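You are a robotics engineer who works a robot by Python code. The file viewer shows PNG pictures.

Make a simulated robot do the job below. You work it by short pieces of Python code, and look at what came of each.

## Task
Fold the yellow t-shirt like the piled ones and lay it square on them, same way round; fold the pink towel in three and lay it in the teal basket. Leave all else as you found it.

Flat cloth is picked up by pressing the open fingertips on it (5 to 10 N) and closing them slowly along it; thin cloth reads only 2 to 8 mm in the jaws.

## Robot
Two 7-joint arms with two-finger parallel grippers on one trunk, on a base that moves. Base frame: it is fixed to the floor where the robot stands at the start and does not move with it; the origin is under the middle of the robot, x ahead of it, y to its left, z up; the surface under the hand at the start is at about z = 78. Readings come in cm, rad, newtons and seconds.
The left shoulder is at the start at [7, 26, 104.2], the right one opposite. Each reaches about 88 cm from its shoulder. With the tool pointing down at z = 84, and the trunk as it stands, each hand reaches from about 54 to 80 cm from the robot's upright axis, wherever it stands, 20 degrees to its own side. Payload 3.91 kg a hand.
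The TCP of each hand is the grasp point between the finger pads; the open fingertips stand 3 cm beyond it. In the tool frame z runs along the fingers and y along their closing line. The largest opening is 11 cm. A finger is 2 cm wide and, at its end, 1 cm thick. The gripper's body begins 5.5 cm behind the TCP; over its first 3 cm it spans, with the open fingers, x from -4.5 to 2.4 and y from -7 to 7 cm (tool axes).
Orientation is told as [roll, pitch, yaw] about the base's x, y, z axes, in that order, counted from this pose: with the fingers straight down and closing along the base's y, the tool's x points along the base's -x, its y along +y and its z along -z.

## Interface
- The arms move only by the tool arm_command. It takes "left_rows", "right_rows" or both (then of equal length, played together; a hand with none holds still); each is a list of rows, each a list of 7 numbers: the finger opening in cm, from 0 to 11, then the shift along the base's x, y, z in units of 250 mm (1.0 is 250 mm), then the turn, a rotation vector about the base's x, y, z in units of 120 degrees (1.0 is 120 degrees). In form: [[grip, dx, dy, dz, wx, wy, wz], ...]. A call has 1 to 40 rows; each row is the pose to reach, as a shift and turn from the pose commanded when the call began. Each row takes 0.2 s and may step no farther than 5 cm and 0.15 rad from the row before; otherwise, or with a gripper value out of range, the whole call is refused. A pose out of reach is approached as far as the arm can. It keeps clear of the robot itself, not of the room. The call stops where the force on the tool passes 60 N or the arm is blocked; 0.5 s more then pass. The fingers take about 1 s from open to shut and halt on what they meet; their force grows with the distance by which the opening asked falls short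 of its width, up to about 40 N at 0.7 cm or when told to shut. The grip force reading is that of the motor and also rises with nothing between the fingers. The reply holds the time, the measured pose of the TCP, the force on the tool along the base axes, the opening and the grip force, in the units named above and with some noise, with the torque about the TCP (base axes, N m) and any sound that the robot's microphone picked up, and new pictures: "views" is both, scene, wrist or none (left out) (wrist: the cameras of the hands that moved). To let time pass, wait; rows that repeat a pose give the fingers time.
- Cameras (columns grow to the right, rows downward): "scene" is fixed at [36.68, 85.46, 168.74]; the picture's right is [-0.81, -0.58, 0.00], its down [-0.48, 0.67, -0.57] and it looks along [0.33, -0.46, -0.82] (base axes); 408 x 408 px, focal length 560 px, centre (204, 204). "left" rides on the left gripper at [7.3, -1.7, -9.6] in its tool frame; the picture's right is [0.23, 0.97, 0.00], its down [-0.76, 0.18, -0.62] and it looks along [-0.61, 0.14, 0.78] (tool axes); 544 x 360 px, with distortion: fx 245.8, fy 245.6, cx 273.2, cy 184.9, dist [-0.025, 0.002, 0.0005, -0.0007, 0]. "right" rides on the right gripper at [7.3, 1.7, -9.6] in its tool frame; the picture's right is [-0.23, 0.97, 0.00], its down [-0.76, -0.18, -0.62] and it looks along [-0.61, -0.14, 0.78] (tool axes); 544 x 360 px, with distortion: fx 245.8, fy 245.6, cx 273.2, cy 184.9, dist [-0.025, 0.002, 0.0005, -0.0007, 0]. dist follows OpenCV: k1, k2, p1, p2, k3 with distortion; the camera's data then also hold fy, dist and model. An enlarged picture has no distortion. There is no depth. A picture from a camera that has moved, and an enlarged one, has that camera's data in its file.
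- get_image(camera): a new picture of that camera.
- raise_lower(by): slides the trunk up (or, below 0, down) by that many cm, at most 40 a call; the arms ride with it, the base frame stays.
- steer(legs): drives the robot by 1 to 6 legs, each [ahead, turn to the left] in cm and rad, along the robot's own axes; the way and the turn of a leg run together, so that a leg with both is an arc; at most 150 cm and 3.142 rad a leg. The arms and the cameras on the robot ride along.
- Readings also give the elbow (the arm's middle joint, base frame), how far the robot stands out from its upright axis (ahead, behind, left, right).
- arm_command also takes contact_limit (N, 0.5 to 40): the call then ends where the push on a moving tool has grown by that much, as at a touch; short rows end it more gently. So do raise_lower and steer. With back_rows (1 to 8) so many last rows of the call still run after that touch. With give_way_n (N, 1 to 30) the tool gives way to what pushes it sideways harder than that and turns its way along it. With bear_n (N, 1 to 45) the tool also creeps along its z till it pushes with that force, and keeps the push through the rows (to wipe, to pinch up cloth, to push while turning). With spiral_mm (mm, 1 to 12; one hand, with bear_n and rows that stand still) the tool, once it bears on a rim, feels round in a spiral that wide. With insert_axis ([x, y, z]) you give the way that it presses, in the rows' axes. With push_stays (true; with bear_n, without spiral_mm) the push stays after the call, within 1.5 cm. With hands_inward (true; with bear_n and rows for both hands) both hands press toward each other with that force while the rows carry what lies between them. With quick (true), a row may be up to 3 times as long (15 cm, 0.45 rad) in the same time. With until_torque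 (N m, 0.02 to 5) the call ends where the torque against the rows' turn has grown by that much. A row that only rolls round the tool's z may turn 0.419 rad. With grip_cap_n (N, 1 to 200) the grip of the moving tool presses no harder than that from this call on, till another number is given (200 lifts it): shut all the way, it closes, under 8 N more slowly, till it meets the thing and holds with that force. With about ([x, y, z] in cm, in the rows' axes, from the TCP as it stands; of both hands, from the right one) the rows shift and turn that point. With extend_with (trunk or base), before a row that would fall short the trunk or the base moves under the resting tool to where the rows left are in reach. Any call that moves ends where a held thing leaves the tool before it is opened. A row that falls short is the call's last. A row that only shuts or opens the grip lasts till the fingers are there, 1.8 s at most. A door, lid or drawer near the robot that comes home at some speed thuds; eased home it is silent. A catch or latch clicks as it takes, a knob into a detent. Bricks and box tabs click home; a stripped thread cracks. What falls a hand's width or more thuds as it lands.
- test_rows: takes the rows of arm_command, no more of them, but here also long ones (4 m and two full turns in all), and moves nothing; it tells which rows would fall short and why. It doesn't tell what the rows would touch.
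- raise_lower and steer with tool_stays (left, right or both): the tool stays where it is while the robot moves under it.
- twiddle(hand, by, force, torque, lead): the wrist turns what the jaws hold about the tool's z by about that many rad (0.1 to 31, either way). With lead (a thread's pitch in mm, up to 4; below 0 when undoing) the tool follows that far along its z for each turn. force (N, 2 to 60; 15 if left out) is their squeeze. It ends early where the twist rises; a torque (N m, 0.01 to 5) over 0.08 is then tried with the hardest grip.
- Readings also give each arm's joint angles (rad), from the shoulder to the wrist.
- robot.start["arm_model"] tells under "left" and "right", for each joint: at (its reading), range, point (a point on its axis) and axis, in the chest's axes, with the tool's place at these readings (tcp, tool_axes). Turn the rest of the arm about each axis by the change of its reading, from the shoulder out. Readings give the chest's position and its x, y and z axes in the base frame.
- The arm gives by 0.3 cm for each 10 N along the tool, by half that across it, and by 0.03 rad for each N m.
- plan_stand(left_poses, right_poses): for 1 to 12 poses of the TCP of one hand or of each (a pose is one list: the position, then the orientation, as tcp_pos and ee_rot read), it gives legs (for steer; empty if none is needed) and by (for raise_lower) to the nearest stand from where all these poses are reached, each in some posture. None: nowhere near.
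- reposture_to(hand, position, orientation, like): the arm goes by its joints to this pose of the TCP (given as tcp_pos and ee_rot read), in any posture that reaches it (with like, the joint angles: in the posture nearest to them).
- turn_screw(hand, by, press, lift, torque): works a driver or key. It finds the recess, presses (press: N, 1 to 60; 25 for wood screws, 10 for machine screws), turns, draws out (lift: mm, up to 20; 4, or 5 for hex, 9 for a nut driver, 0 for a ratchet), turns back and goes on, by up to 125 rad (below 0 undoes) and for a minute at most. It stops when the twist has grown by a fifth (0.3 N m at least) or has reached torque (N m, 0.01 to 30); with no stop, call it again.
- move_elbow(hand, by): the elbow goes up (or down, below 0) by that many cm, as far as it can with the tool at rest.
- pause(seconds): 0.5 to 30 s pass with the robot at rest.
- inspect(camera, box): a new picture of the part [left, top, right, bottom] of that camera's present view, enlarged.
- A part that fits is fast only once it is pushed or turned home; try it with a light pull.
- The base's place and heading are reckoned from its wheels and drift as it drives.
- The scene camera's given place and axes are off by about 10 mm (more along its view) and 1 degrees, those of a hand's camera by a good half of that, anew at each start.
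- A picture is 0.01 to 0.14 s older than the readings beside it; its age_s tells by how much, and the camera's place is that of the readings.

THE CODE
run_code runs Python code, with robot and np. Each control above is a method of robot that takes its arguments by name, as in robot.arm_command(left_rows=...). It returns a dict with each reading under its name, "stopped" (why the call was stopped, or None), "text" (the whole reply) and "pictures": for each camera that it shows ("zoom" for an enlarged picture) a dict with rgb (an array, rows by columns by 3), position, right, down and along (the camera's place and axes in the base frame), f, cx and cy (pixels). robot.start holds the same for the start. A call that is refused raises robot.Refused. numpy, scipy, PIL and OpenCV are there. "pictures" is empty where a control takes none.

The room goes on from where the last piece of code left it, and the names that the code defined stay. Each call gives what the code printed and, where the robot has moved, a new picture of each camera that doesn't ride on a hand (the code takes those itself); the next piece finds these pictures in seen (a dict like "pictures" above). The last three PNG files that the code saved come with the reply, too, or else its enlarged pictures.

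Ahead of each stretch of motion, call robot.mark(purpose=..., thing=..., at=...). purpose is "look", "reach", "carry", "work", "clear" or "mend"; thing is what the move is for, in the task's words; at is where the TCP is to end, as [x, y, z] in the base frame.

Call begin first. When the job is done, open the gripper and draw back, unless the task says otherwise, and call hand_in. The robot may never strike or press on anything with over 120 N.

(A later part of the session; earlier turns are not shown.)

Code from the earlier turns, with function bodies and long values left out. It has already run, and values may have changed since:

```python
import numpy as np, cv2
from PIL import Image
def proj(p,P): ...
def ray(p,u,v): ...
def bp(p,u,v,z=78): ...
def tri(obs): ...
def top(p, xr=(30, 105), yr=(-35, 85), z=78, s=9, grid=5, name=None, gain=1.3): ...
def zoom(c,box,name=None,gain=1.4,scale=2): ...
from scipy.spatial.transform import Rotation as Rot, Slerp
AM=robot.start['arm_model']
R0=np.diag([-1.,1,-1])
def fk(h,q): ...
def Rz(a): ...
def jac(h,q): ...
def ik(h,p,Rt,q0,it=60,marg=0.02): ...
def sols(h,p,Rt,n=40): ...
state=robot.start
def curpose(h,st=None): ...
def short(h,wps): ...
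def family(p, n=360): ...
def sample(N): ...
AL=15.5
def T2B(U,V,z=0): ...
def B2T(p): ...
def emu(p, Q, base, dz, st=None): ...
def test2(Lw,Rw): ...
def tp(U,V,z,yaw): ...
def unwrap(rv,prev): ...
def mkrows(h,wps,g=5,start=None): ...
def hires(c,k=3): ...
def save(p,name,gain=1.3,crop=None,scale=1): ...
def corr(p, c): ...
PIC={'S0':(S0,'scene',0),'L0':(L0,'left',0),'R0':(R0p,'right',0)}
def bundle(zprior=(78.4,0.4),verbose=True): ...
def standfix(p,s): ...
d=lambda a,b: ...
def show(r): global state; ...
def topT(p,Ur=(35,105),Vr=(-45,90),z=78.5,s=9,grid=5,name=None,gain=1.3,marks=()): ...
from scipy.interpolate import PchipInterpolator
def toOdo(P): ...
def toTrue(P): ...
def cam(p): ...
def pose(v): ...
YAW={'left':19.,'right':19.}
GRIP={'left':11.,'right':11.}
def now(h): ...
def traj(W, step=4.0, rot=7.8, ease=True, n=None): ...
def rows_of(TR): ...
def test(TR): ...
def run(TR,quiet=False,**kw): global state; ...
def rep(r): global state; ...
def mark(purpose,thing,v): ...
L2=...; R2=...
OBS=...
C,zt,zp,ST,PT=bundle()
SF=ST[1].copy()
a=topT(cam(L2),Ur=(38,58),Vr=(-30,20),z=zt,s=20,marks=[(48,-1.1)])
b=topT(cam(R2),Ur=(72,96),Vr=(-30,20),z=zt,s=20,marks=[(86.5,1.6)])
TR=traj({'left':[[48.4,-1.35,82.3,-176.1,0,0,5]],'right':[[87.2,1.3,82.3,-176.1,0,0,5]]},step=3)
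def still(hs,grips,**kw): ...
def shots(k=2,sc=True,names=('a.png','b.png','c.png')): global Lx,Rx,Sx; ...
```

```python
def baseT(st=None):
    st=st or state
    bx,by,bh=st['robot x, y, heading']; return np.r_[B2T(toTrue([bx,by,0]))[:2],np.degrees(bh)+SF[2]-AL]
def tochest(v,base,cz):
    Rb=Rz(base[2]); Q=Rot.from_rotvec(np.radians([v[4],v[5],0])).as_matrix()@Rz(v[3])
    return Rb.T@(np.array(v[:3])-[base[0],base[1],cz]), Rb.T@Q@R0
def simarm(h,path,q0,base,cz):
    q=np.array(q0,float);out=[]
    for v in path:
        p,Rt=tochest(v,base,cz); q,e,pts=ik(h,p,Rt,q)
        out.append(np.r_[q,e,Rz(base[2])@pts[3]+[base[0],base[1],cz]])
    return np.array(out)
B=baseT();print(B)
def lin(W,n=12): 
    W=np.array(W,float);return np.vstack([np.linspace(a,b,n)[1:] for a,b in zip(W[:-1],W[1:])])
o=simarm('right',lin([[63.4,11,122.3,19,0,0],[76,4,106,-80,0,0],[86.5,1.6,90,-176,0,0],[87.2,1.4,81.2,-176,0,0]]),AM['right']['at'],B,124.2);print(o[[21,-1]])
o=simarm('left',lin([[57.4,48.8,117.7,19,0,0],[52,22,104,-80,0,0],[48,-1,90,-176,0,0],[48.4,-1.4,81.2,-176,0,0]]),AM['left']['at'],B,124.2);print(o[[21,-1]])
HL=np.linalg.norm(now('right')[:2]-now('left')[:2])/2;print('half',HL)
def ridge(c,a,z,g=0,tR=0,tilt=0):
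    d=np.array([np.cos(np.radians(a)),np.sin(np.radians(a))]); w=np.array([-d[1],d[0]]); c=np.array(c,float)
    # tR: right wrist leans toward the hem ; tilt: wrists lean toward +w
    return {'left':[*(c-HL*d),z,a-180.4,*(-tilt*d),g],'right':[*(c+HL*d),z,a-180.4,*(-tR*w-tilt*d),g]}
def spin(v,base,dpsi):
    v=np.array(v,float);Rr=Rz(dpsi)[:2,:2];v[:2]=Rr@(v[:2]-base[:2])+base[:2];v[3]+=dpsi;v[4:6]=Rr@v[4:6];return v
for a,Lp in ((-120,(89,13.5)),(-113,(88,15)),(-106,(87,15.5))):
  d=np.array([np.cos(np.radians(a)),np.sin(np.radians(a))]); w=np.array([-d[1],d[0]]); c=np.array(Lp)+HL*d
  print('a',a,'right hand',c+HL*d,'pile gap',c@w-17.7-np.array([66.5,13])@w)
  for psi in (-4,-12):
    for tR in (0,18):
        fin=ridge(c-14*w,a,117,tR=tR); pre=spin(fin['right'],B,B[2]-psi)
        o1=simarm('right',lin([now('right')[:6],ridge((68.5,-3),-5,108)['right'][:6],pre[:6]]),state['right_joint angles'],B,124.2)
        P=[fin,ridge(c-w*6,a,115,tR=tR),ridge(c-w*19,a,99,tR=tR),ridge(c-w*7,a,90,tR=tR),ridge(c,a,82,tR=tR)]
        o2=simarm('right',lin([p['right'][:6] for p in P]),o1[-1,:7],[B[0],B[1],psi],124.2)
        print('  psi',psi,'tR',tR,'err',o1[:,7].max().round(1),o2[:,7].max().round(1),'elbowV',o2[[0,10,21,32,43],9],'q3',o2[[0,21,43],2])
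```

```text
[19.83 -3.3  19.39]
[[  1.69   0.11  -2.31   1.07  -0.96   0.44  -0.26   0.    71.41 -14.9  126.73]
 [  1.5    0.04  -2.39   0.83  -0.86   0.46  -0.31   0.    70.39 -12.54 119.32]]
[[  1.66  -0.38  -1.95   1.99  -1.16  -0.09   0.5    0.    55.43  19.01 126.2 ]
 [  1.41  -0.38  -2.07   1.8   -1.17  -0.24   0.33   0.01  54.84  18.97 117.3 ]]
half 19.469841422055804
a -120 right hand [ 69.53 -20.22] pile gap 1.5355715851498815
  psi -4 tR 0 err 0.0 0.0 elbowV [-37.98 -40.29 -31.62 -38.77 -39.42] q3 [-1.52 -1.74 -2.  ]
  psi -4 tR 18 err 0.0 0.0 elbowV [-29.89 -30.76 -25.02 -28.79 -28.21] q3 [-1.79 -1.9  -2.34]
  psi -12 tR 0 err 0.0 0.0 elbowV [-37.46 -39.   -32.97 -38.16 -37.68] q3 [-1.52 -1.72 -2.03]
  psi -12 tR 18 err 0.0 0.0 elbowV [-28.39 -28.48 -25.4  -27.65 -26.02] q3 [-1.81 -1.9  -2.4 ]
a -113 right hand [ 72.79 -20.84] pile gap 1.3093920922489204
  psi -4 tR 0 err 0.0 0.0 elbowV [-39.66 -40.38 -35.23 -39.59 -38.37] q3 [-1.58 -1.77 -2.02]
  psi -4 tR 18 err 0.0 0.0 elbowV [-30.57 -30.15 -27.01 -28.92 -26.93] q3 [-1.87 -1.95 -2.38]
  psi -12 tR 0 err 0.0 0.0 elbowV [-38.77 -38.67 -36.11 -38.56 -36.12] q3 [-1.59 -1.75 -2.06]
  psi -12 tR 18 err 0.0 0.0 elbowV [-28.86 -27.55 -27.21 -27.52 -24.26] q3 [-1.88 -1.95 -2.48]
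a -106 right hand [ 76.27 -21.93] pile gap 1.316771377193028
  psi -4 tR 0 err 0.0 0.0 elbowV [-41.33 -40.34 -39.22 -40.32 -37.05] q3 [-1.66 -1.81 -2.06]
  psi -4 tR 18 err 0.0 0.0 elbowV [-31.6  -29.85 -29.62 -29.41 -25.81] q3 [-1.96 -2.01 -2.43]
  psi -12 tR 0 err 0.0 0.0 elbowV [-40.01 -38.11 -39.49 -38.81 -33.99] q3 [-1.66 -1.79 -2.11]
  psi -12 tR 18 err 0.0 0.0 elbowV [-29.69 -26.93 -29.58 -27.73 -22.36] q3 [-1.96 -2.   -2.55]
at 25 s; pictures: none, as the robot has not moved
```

```python
def tipfix(v,k=2.4):
    v=np.array(v,float); up=Rot.from_rotvec(np.radians([v[4],v[5],0])).as_matrix()[:,2]
    v[:3]+=k*(up-[0,0,1]); return v
def remap(v,bfrom,bto):
    v=spin(v,np.array(bfrom),bto[2]-bfrom[2]); v[:2]+=np.array(bto[:2])-bfrom[:2]; return v
def arc(b,ahead,turn):
    ch=ahead*(np.sinc(turn/2/np.pi)); m=np.radians(b[2])+turn/2
    return np.array([b[0]+ch*np.cos(m),b[1]+ch*np.sin(m),b[2]+np.degrees(turn)])
def rpath(keys,step=3.5,rot=6.0,f=None):
    # keys: (cU,cV,a,z,tR,tilt,g); the two hands keep their distance
    K=np.array(keys,float); D=np.diff(K,axis=0)
    c=np.maximum.reduce([(np.linalg.norm(D[:,[0,1,3]],axis=1)+HL*np.radians(np.abs(D[:,2])))/step,np.abs(D[:,2])/rot,np.abs(D[:,4])/rot,np.abs(D[:,5])/rot,np.full(len(D),.3)])
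    s=np.r_[0,np.cumsum(c)]; F=PchipInterpolator(s,K); f=f or ridge
    ss=np.linspace(0,s[-1],400); P=[f(k[:2],k[2],k[3],k[6],k[4],k[5]) for k in F(ss)]
    A={h:np.array([tipfix(p[h]) for p in P]) for h in('left','right')}
    cc=np.r_[0,np.cumsum(np.max([np.maximum(np.linalg.norm(np.diff(A[h][:,:3],axis=0),axis=1)/step,np.linalg.norm(np.diff(A[h][:,3:6],axis=0),axis=1)/rot) for h in A],0)+1e-6)]
    N=int(np.ceil(cc[-1]+1.8)); w=np.ones(N)
    if N>=4: w[0]=.35;w[1]=.75;w[-1]=.35;w[-2]=.75
    u=np.interp(np.cumsum(w)/w.sum()*cc[-1],cc,ss)
    P=[f(k[:2],k[2],k[3],k[6],k[4],k[5]) for k in F(u)]
    return {h:np.array([tipfix(p[h]) for p in P]) for h in('left','right')}
B=baseT(); B2=arc(B,2.5,-0.44); print(B,B2)
A_=-119; dA=np.array([np.cos(np.radians(A_)),np.sin(np.radians(A_))]); wA=np.array([-dA[1],dA[0]]); cA=np.array([89.2,13.5])+HL*dA
pre=remap([*(cA+1*wA),117,A_,0,0,0],B2,B); print(pre)
l,r_=now('left'),now('right'); c0=(l[:2]+r_[:2])/2; a0=np.degrees(np.arctan2(*(r_-l)[[1,0]])); print(c0,a0)
keys=[(*c0,a0,81.3,0,0,0),(c0[0],c0[1]-1.5,a0,89,0,0,0),(68.3,-3.5,-3,104,0,0,0),(69.5,0,-25,115.5,6,0,0),(72,11,-60,117,12,0,0),(pre[0],pre[1],pre[3],117,16,0,0)]
TR=rpath(keys,step=4); print(len(TR['left']),test(TR))
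o=simarm('right',TR['right'],state['right_joint angles'],B,124.2);print(o[::4,7:])
print('after turn elbow',remap([*o[-1,8:11],0,0,0,0],B,B2))
```

```text
[19.83 -3.3  19.39] [22.29 -3.   -5.82]
[ 73.05  20.64 117.   -93.79   0.     0.     0.  ]
[67.8 -0. ] 4.151002655672077
24 every row is in reach
[[  0.    70.76 -13.64 119.21]
 [  0.    72.16 -19.92 129.94]
 [  0.    70.19 -24.09 138.52]
 [  0.    68.02 -25.28 143.04]
 [  0.    66.36 -21.69 145.35]
 [  0.    64.28 -16.79 146.82]]
after turn elbow [ 56.94 -30.72 147.   -25.21   0.     0.     0.  ]
at 25 s; pictures: scene
```

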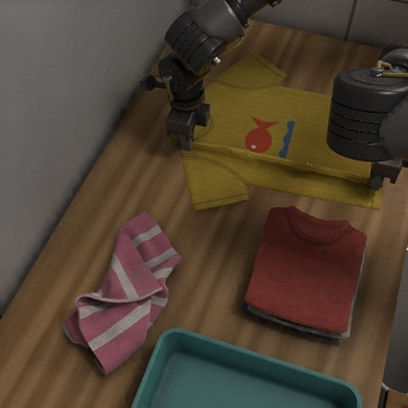

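```python
mark('work','yellow t-shirt',TR['right'][-1])
keys1=keys[:3]
run(rpath(keys1,step=3.5))
shots()
```

```text
t 27.3 stopped None base [20.34, 1.77, 0.609] chest z 124.27
left [  48.94   -2.47  103.75 -183.33    0.39   -0.14] F [0.2, 0.3, -0.7] open 0.4 gf 39.3
    q [1.958, -0.328, -1.641, 2.047, -1.23, 0.236, 0.436] elbow T [ 53.36  19.7  137.2 ]
right [  87.71   -4.62  103.66 -183.61    0.11   -0.01] F [-0.1, 0.0, -0.7] open 0.5 gf 4.5
    q [1.892, 0.304, -2.1, 1.197, -1.278, 0.438, -0.293] elbow T [ 71.47 -22.38 134.4 ]
["left joints allow a turn about the tool's z of: [3.491, -2.443]", "right joints allow a turn about the tool's z of: [3.316, -2.967]"]
at 29 s; pictures: scene, a.png, b.png, c.png
```

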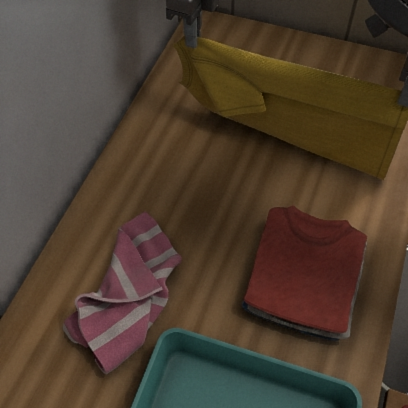

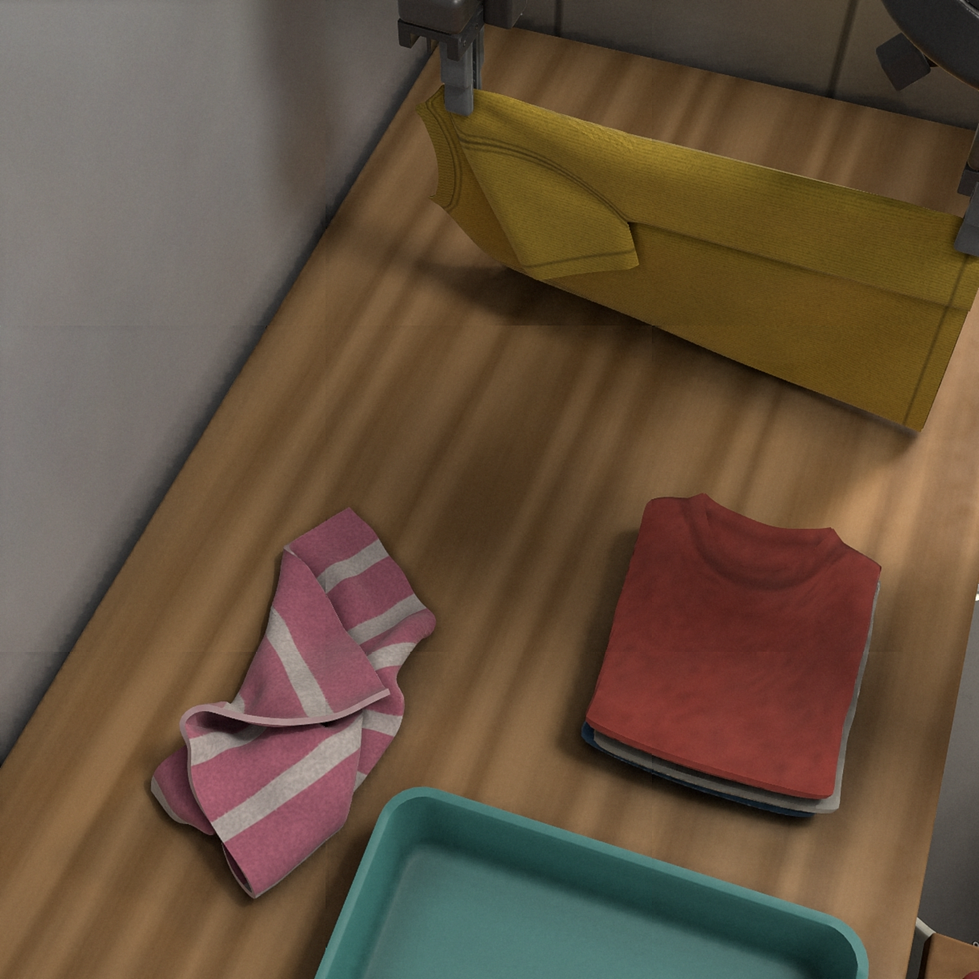

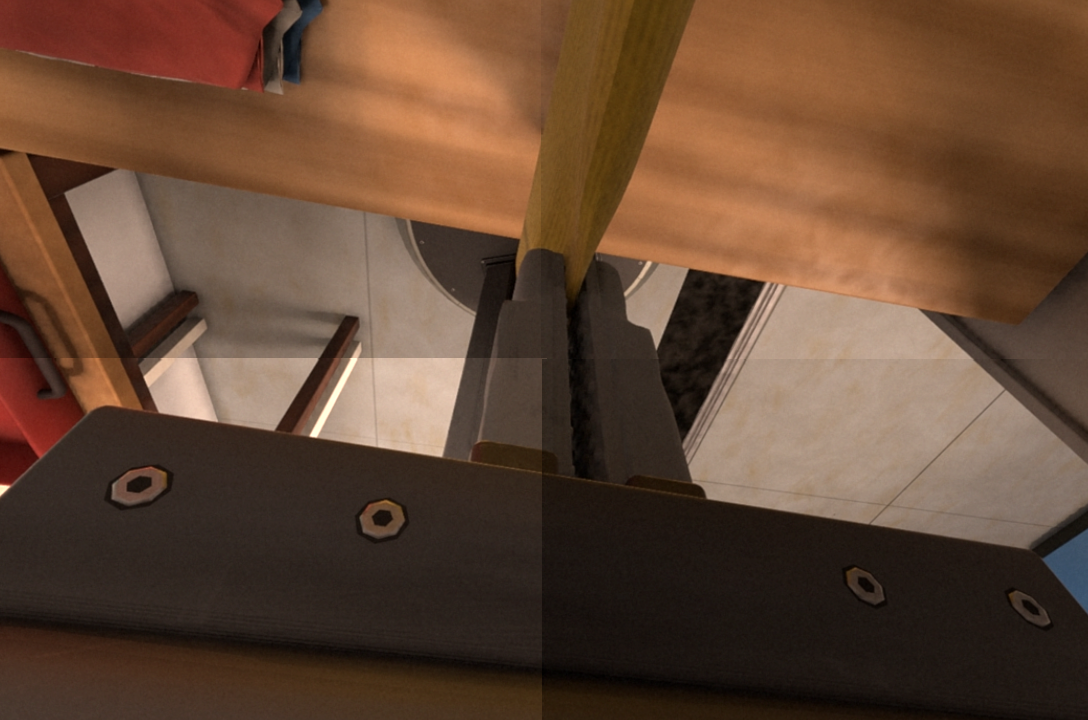

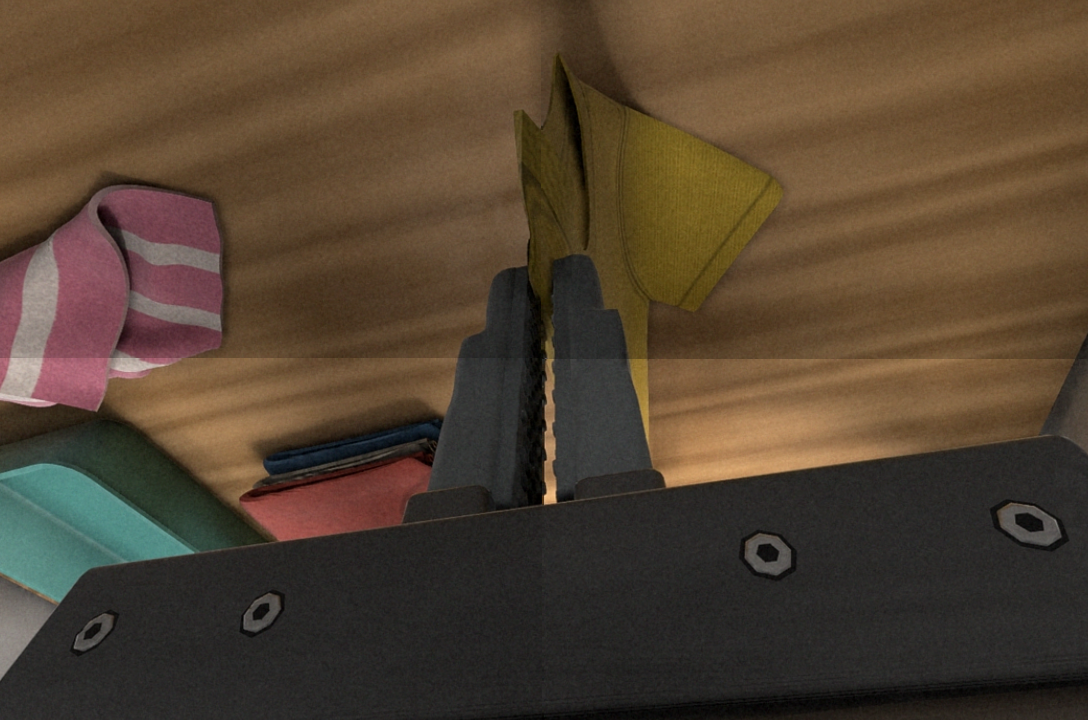

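```python
TR=rpath(keys[2:],step=3.5); print(test(TR))
run(TR)
print('elbow after turn',remap([*B2T(toTrue(state['right_elbow'])),0,0,0,0],baseT(),B2)[:3], state['stands out'])
shots()
```

```text
every row is in reach
t 33.3 stopped None base [20.34, 1.77, 0.609] chest z 124.31
left [  74.36   40.11  116.99 -274.32    0.13    0.16] F [0.1, -0.4, -0.8] open 0.36 gf 40.3
    q [2.173, 0.087, -2.546, 1.007, -1.115, 0.974, -2.712] elbow T [ 48.11  35.58 143.6 ]
right [  71.83    1.89  116.86 -274.21  -15.94    1.17] F [-0.2, 0.2, 0.1] open 0.5 gf 4.7
    q [2.334, -0.031, -2.258, 1.559, -1.251, 0.853, 1.728] elbow T [ 60.89 -13.01 149.  ]
["left joints allow a turn about the tool's z of: [0.175, -5.934]", "right joints allow a turn about the tool's z of: [1.222, -4.887]"]
elbow after turn [ 55.31 -29.27 149.  ] [72.0, 28.0, 35.0, 33.0]
at 34 s; pictures: scene, a.png, b.png, c.png
```

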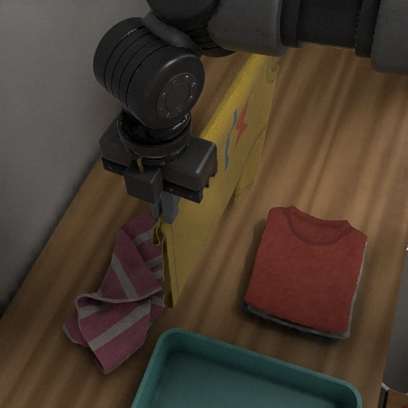

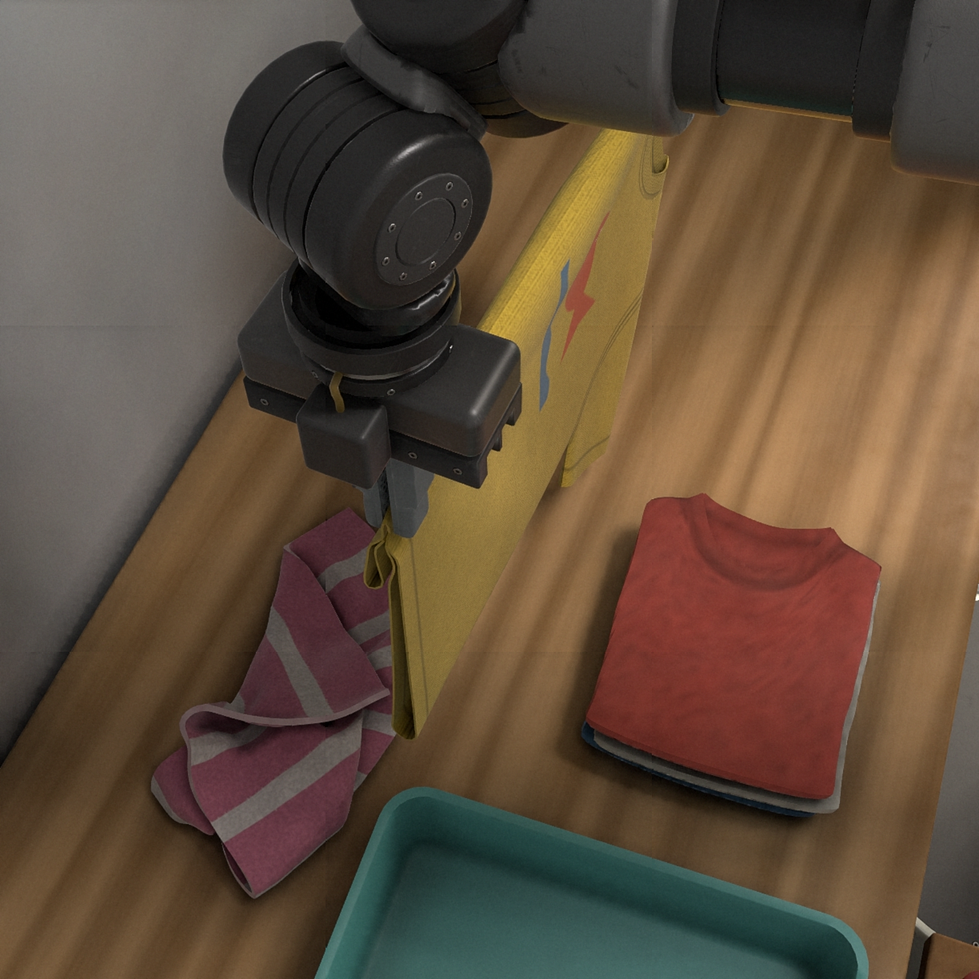

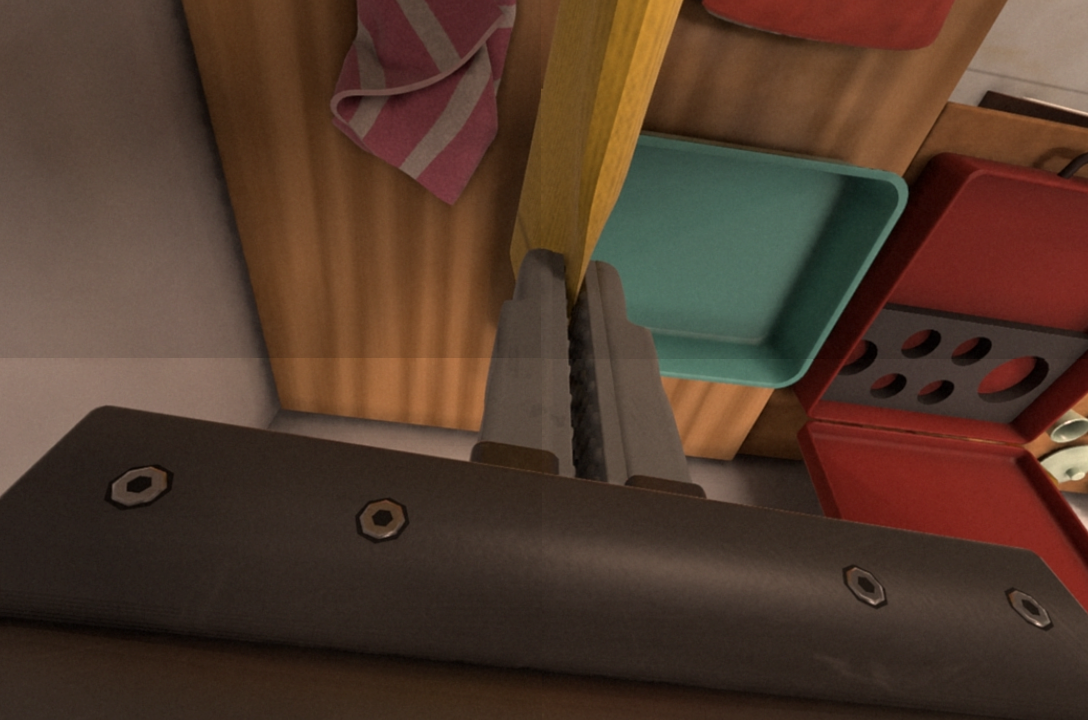

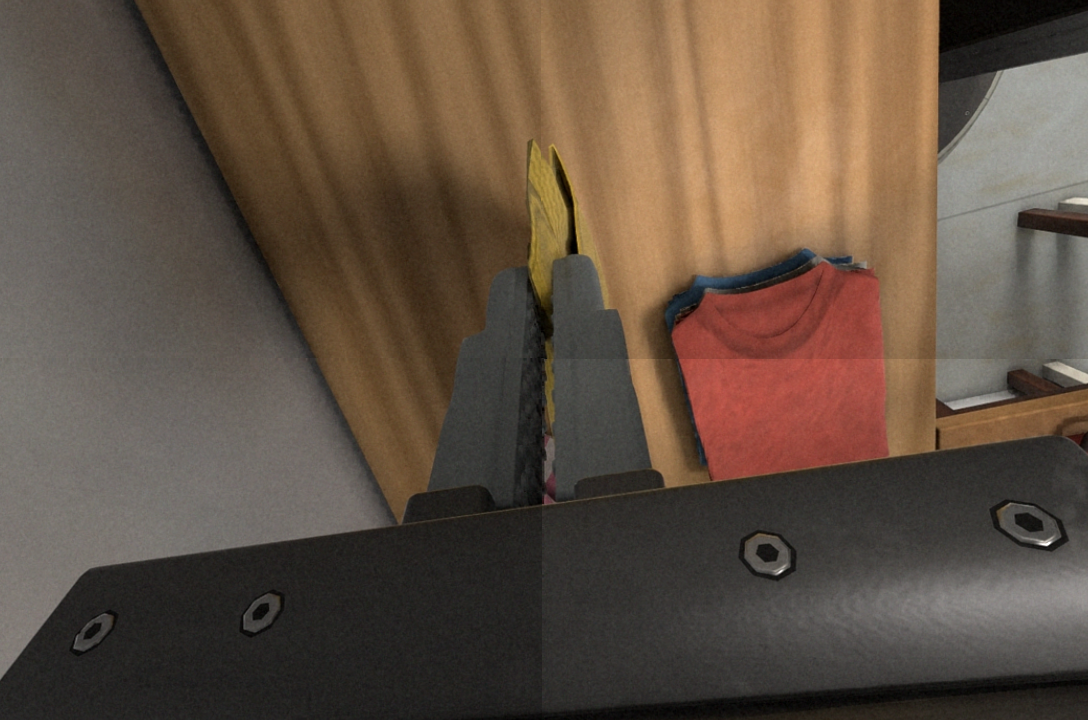

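```python
zoom('scene',[130,205,210,315],'z.png',gain=1.7)
r=robot.steer(legs=[[2.5,-0.44]]); YAW['left']-=25;YAW['right']-=25; rep(r); print(baseT(),r['stands out'])
Sx=hires('scene',3);Rx=hires('right',2);Lx=hires('left',2);save(Sx,'a.png',scale=.8);save(Rx,'c.png')
```

```text
t 36.6 stopped None base [22.48, 2.76, 0.178] chest z 124.31
left [  89.89   14.03  116.96 -298.73    0.18    0.1 ] F [-0.2, -0.4, -0.6] open 0.36 gf 39.6
    q [2.173, 0.089, -2.545, 1.011, -1.114, 0.972, -2.71] elbow T [ 64.23  20.73 143.7 ]
right [  71.82  -19.73  116.9  -298.62  -14.03    7.66] F [-0.2, 0.9, 0.3] open 0.5 gf 4.5
    q [2.334, -0.031, -2.258, 1.559, -1.251, 0.853, 1.726] elbow T [ 55.77 -28.82 149.  ]
[22.15 -2.92 -5.31] [72.0, 28.0, 36.0, 33.0]
at 38 s; pictures: scene, z.png, a.png, c.png
```

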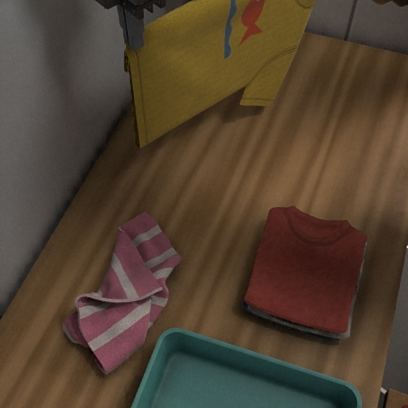

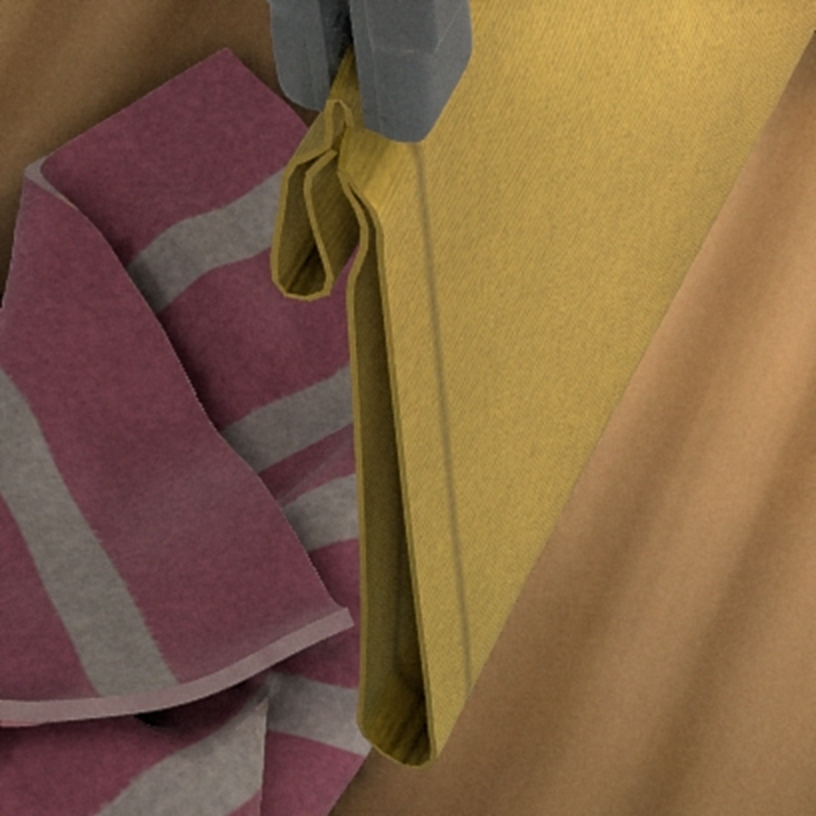

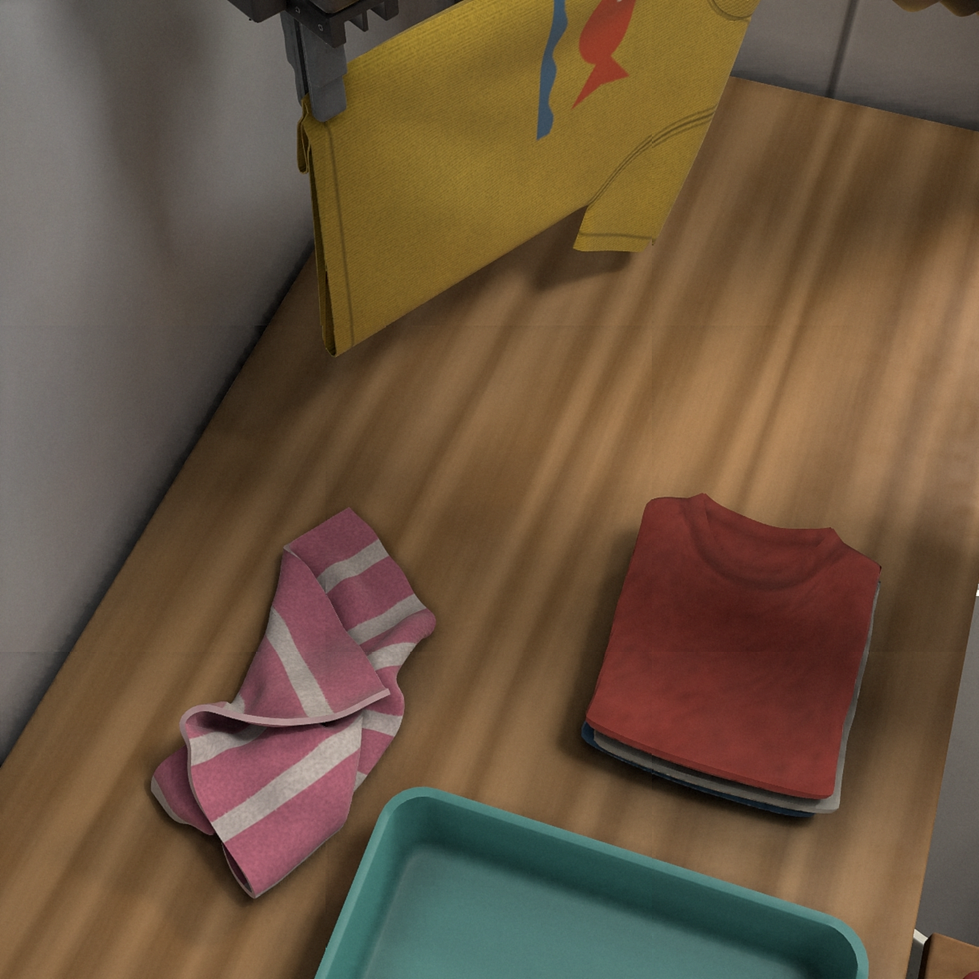

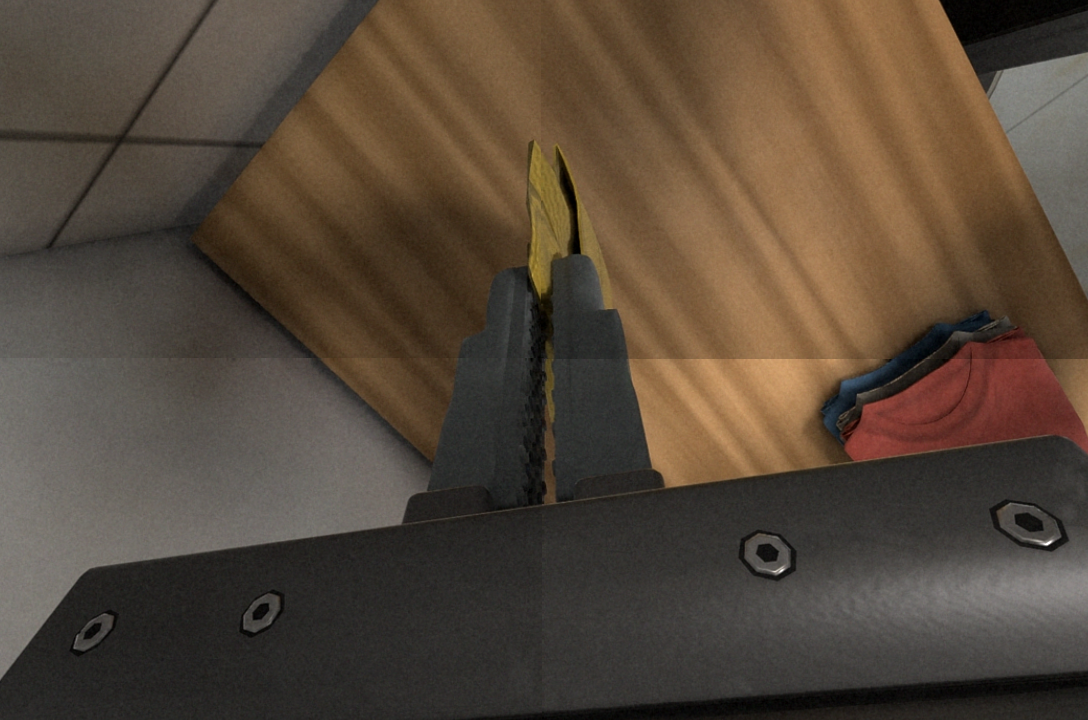

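```python
def bpT(p,u,v,z): return B2T(bp(p,u,v,z))
def onplane(p,u,v,P0,n):
    o=B2T(p['position']);d=B2T(ray(p,u,v)); n=np.r_[n,0][:3]; t=(np.r_[P0,0][:3]-o)@n/(d@n); return o+t*d
def pinch(h):
    v=now(h); up=Rot.from_rotvec(np.radians([v[4],v[5],0])).as_matrix()[:,2]; return v[:3]-2.4*up
pl,pr=pinch('left'),pinch('right'); print(pl,pr,np.linalg.norm(pl-pr))
dA=(pr-pl)[:2];dA/=np.linalg.norm(dA);wA=np.array([-dA[1],dA[0]]);A_=np.degrees(np.arctan2(dA[1],dA[0]));print(A_)
Sc=cam(Sx)
for n,(u,v) in dict(hem=(335,355),sltip=(645,252),sllow=(573,249),pit=(587,206),Lhem=(303,172),tips=(322,122),tailB=(629,76),tailA=(572,108)).items():
    P=onplane(Sc,u/.8,v/.8,pl[:2],wA); print(n,P,'along',(P-pl)[:2]@dA)
print('fingertip px',proj(Sc,T2B(pl[0],pl[1],114))*.8)
```

```text
[ 89.89  14.04 114.56] [ 71.5  -20.31 114.59] 38.96605905884704
-118.15872517260956
hem [90.81 15.76 92.85] along -1.9511469194721438
sltip [ 74.29 -15.1   79.69] along 33.05193159044346
sllow [78.91 -6.47 86.76] along 23.259905548804944
pit [78.28 -7.65 90.87] along 24.601554383485823
Lhem [ 90.98  16.08 111.04] along -2.314808798714598
tips [ 90.08  14.39 113.96] along -0.40048851382640666
tailB [ 76.56 -10.86 102.16] along 28.23947854561347
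tailA [ 79.48  -5.41 102.51] along 22.057560456701843
fingertip px [327.03 118.65]
at 38 s; pictures: none, as the robot has not moved
```

```python
cA=(pl+pr)[:2]/2
def K(s,z,tR=16,tilt=0,g=0,al=0): return (*(cA+s*wA+al*dA),A_,z,tR,tilt,g)
TR=rpath([K(0,117),K(-2,113.8),K(-19.3,96.2)],step=2.5); print(len(TR['left']),test(TR))
o=simarm('right',TR['right'],state['right_joint angles'],baseT(),124.3);print(o[:,9].min())
if o[:,9].min()>-33 and 'every' in test(TR):
    mark('work','yellow t-shirt',TR['right'][-1]); run(TR); shots()
```

```text
14 every row is in reach
-29.924719679772558
t 41.7 stopped None base [22.48, 2.76, 0.178] chest z 124.34
left [  72.81   23.05   96.18 -298.62   -0.16   -0.05] F [0.0, -0.3, -0.3] open 0.36 gf 40.0
    q [1.911, 0.707, -2.185, 1.979, -1.114, 0.087, -2.339] elbow T [ 62.76  41.99 132.8 ]
right [  54.78  -10.67   96.12 -298.62  -14.03    7.66] F [0.0, 0.3, 0.1] open 0.5 gf 4.5
    q [1.918, -0.182, -2.046, 2.082, -1.091, 0.293, 2.581] elbow T [ 62.66 -23.46 135.5 ]
["left joints allow a turn about the tool's z of: [0.698, -5.411]", "right joints allow a turn about the tool's z of: [0.349, -5.585]"]
at 43 s; pictures: scene, a.png, b.png, c.png
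```

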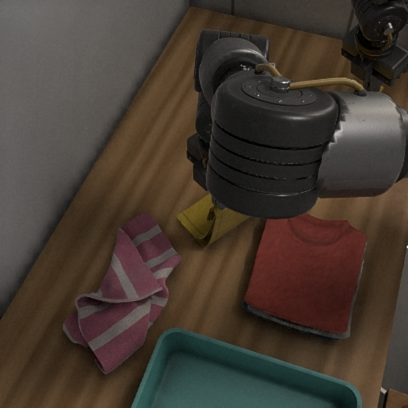

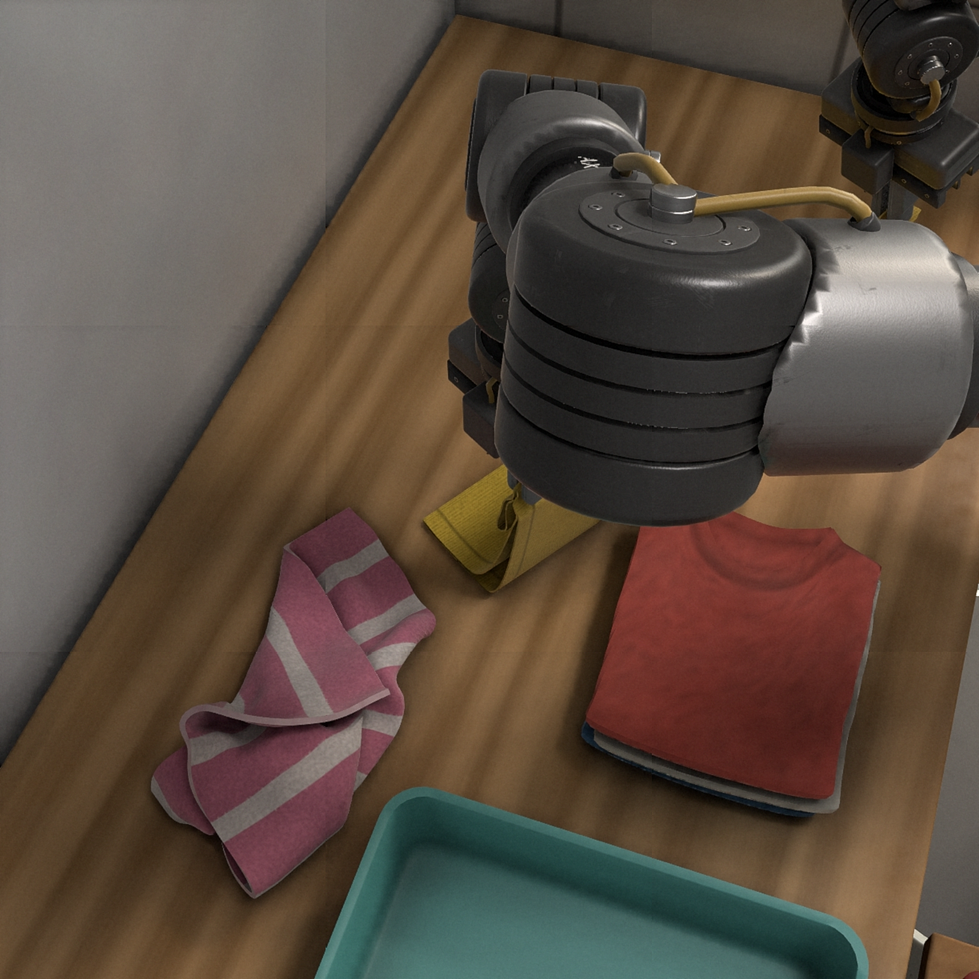

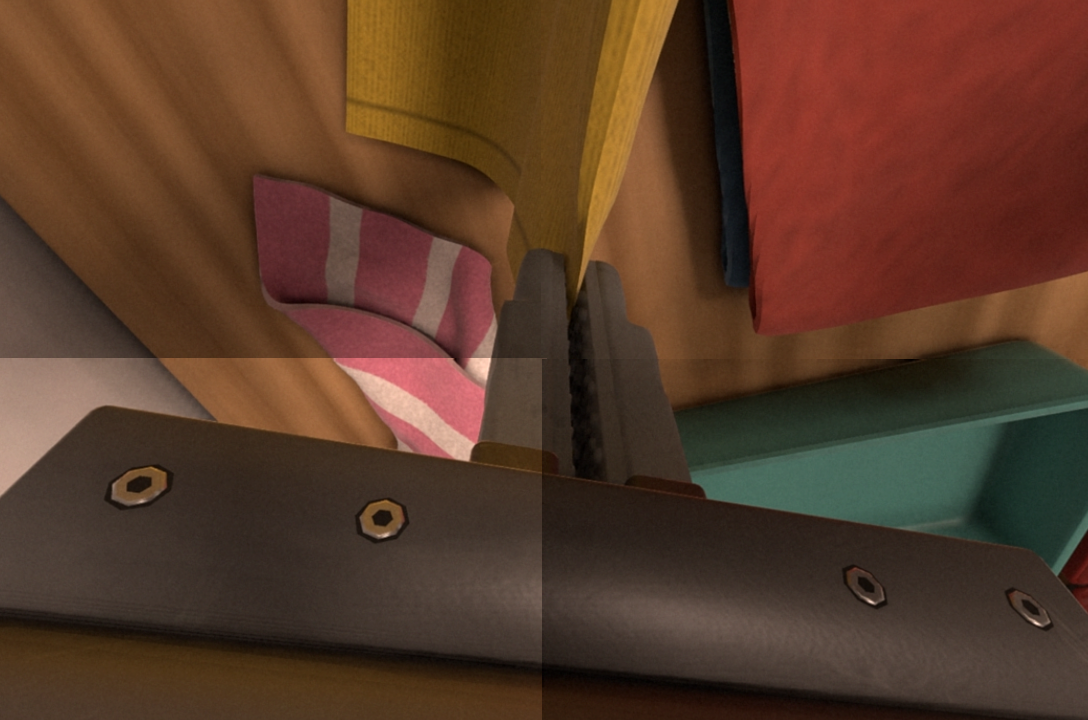

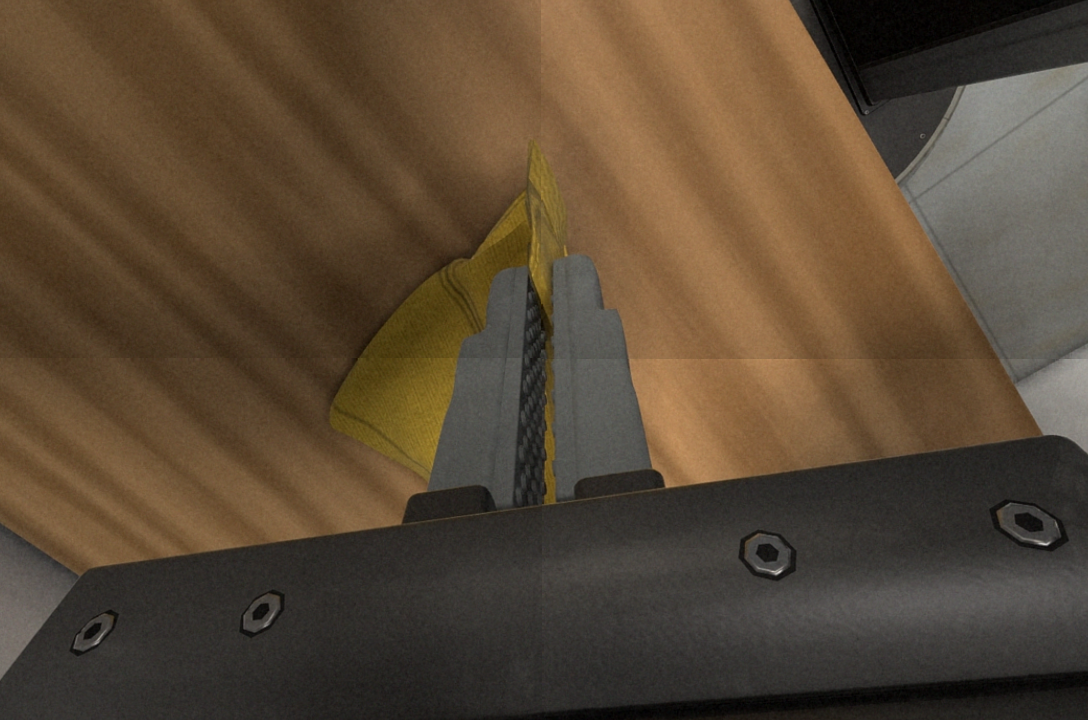

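```python
def sa(P): return np.array([(P[:2]-cA)@wA,(P[:2]-cA)@dA])
Lc,Rc,Sc=cam(Lx),cam(Rx),cam(Sx)
print('hands',sa(pinch('left')),sa(pinch('right')))
print('R hem corner',sa(bpT(Lc,346,132,78.3)),sa(bpT(Lc,347,2,78.3)),'scene',sa(bpT(Sc,423/.8,521/.8,78.3)))
print('sleeve tip',sa(bpT(Rc,329,423,78.3)),'seam',sa(bpT(Rc,455,259,78.5)))
print('pile corner',sa(np.array([66.5,13])))
zoom('scene',[165,180,255,270],'z.png',gain=1.7);
```

```text
hands [-19.3  -19.36] [-19.3   19.53]
R hem corner [ -8.9  -21.29] [ -9.13 -15.72] scene [ -8.04 -20.47]
sleeve tip [-0.64 10.25] seam [-12.66  19.19]
pile corner [-20.13  -7.53]
at 43 s; pictures: z.png
```

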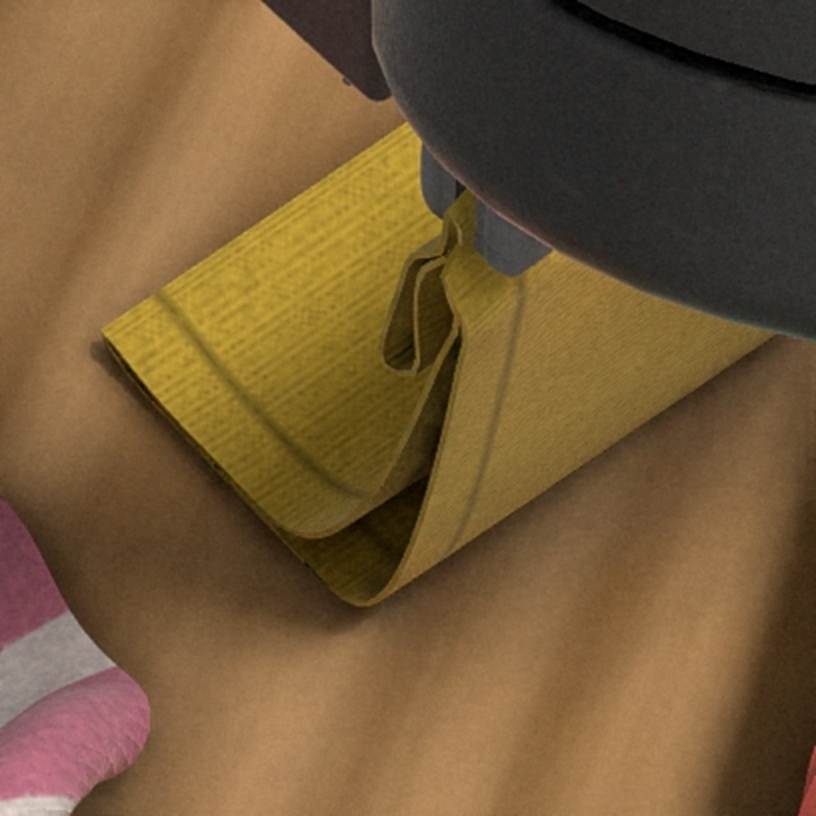

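```python
TR=rpath([K(-19.3,96.2),K(-14.5,96.6),K(-7.2,90.6),K(-2.6,85.2),K(-1.0,82.6)],step=2.0); print(len(TR['left']),test(TR))
o=simarm('right',TR['right'],state['right_joint angles'],baseT(),124.3);print(o[:,9].min())
if o[:,9].min()>-33 and 'every' in test(TR):
    mark('work','yellow t-shirt',TR['right'][-1]); run(TR); shots()
```

```text
15 every row is in reach
-27.62390380452465
t 46.1 stopped None base [22.47, 2.76, 0.178] chest z 124.25
left [  89.1    14.5    82.63 -298.5     0.29    0.17] F [-0.2, -0.2, 0.0] open 0.36 gf 39.9
    q [1.522, 0.18, -2.29, 0.892, -0.944, 0.389, -2.693] elbow T [ 69.26  23.17 120.4 ]
right [  70.98  -19.21   82.46 -298.52  -13.99    7.73] F [-0.2, 0.5, 0.5] open 0.5 gf 4.5
    q [1.574, -0.045, -2.269, 1.384, -1.154, 0.204, 1.836] elbow T [ 64.84 -29.05 122.4 ]
["left joints allow a turn about the tool's z of: [0.524, -6.283]", "right joints allow a turn about the tool's z of: [1.222, -4.887]"]
at 46 s; pictures: scene, a.png, b.png, c.png
```

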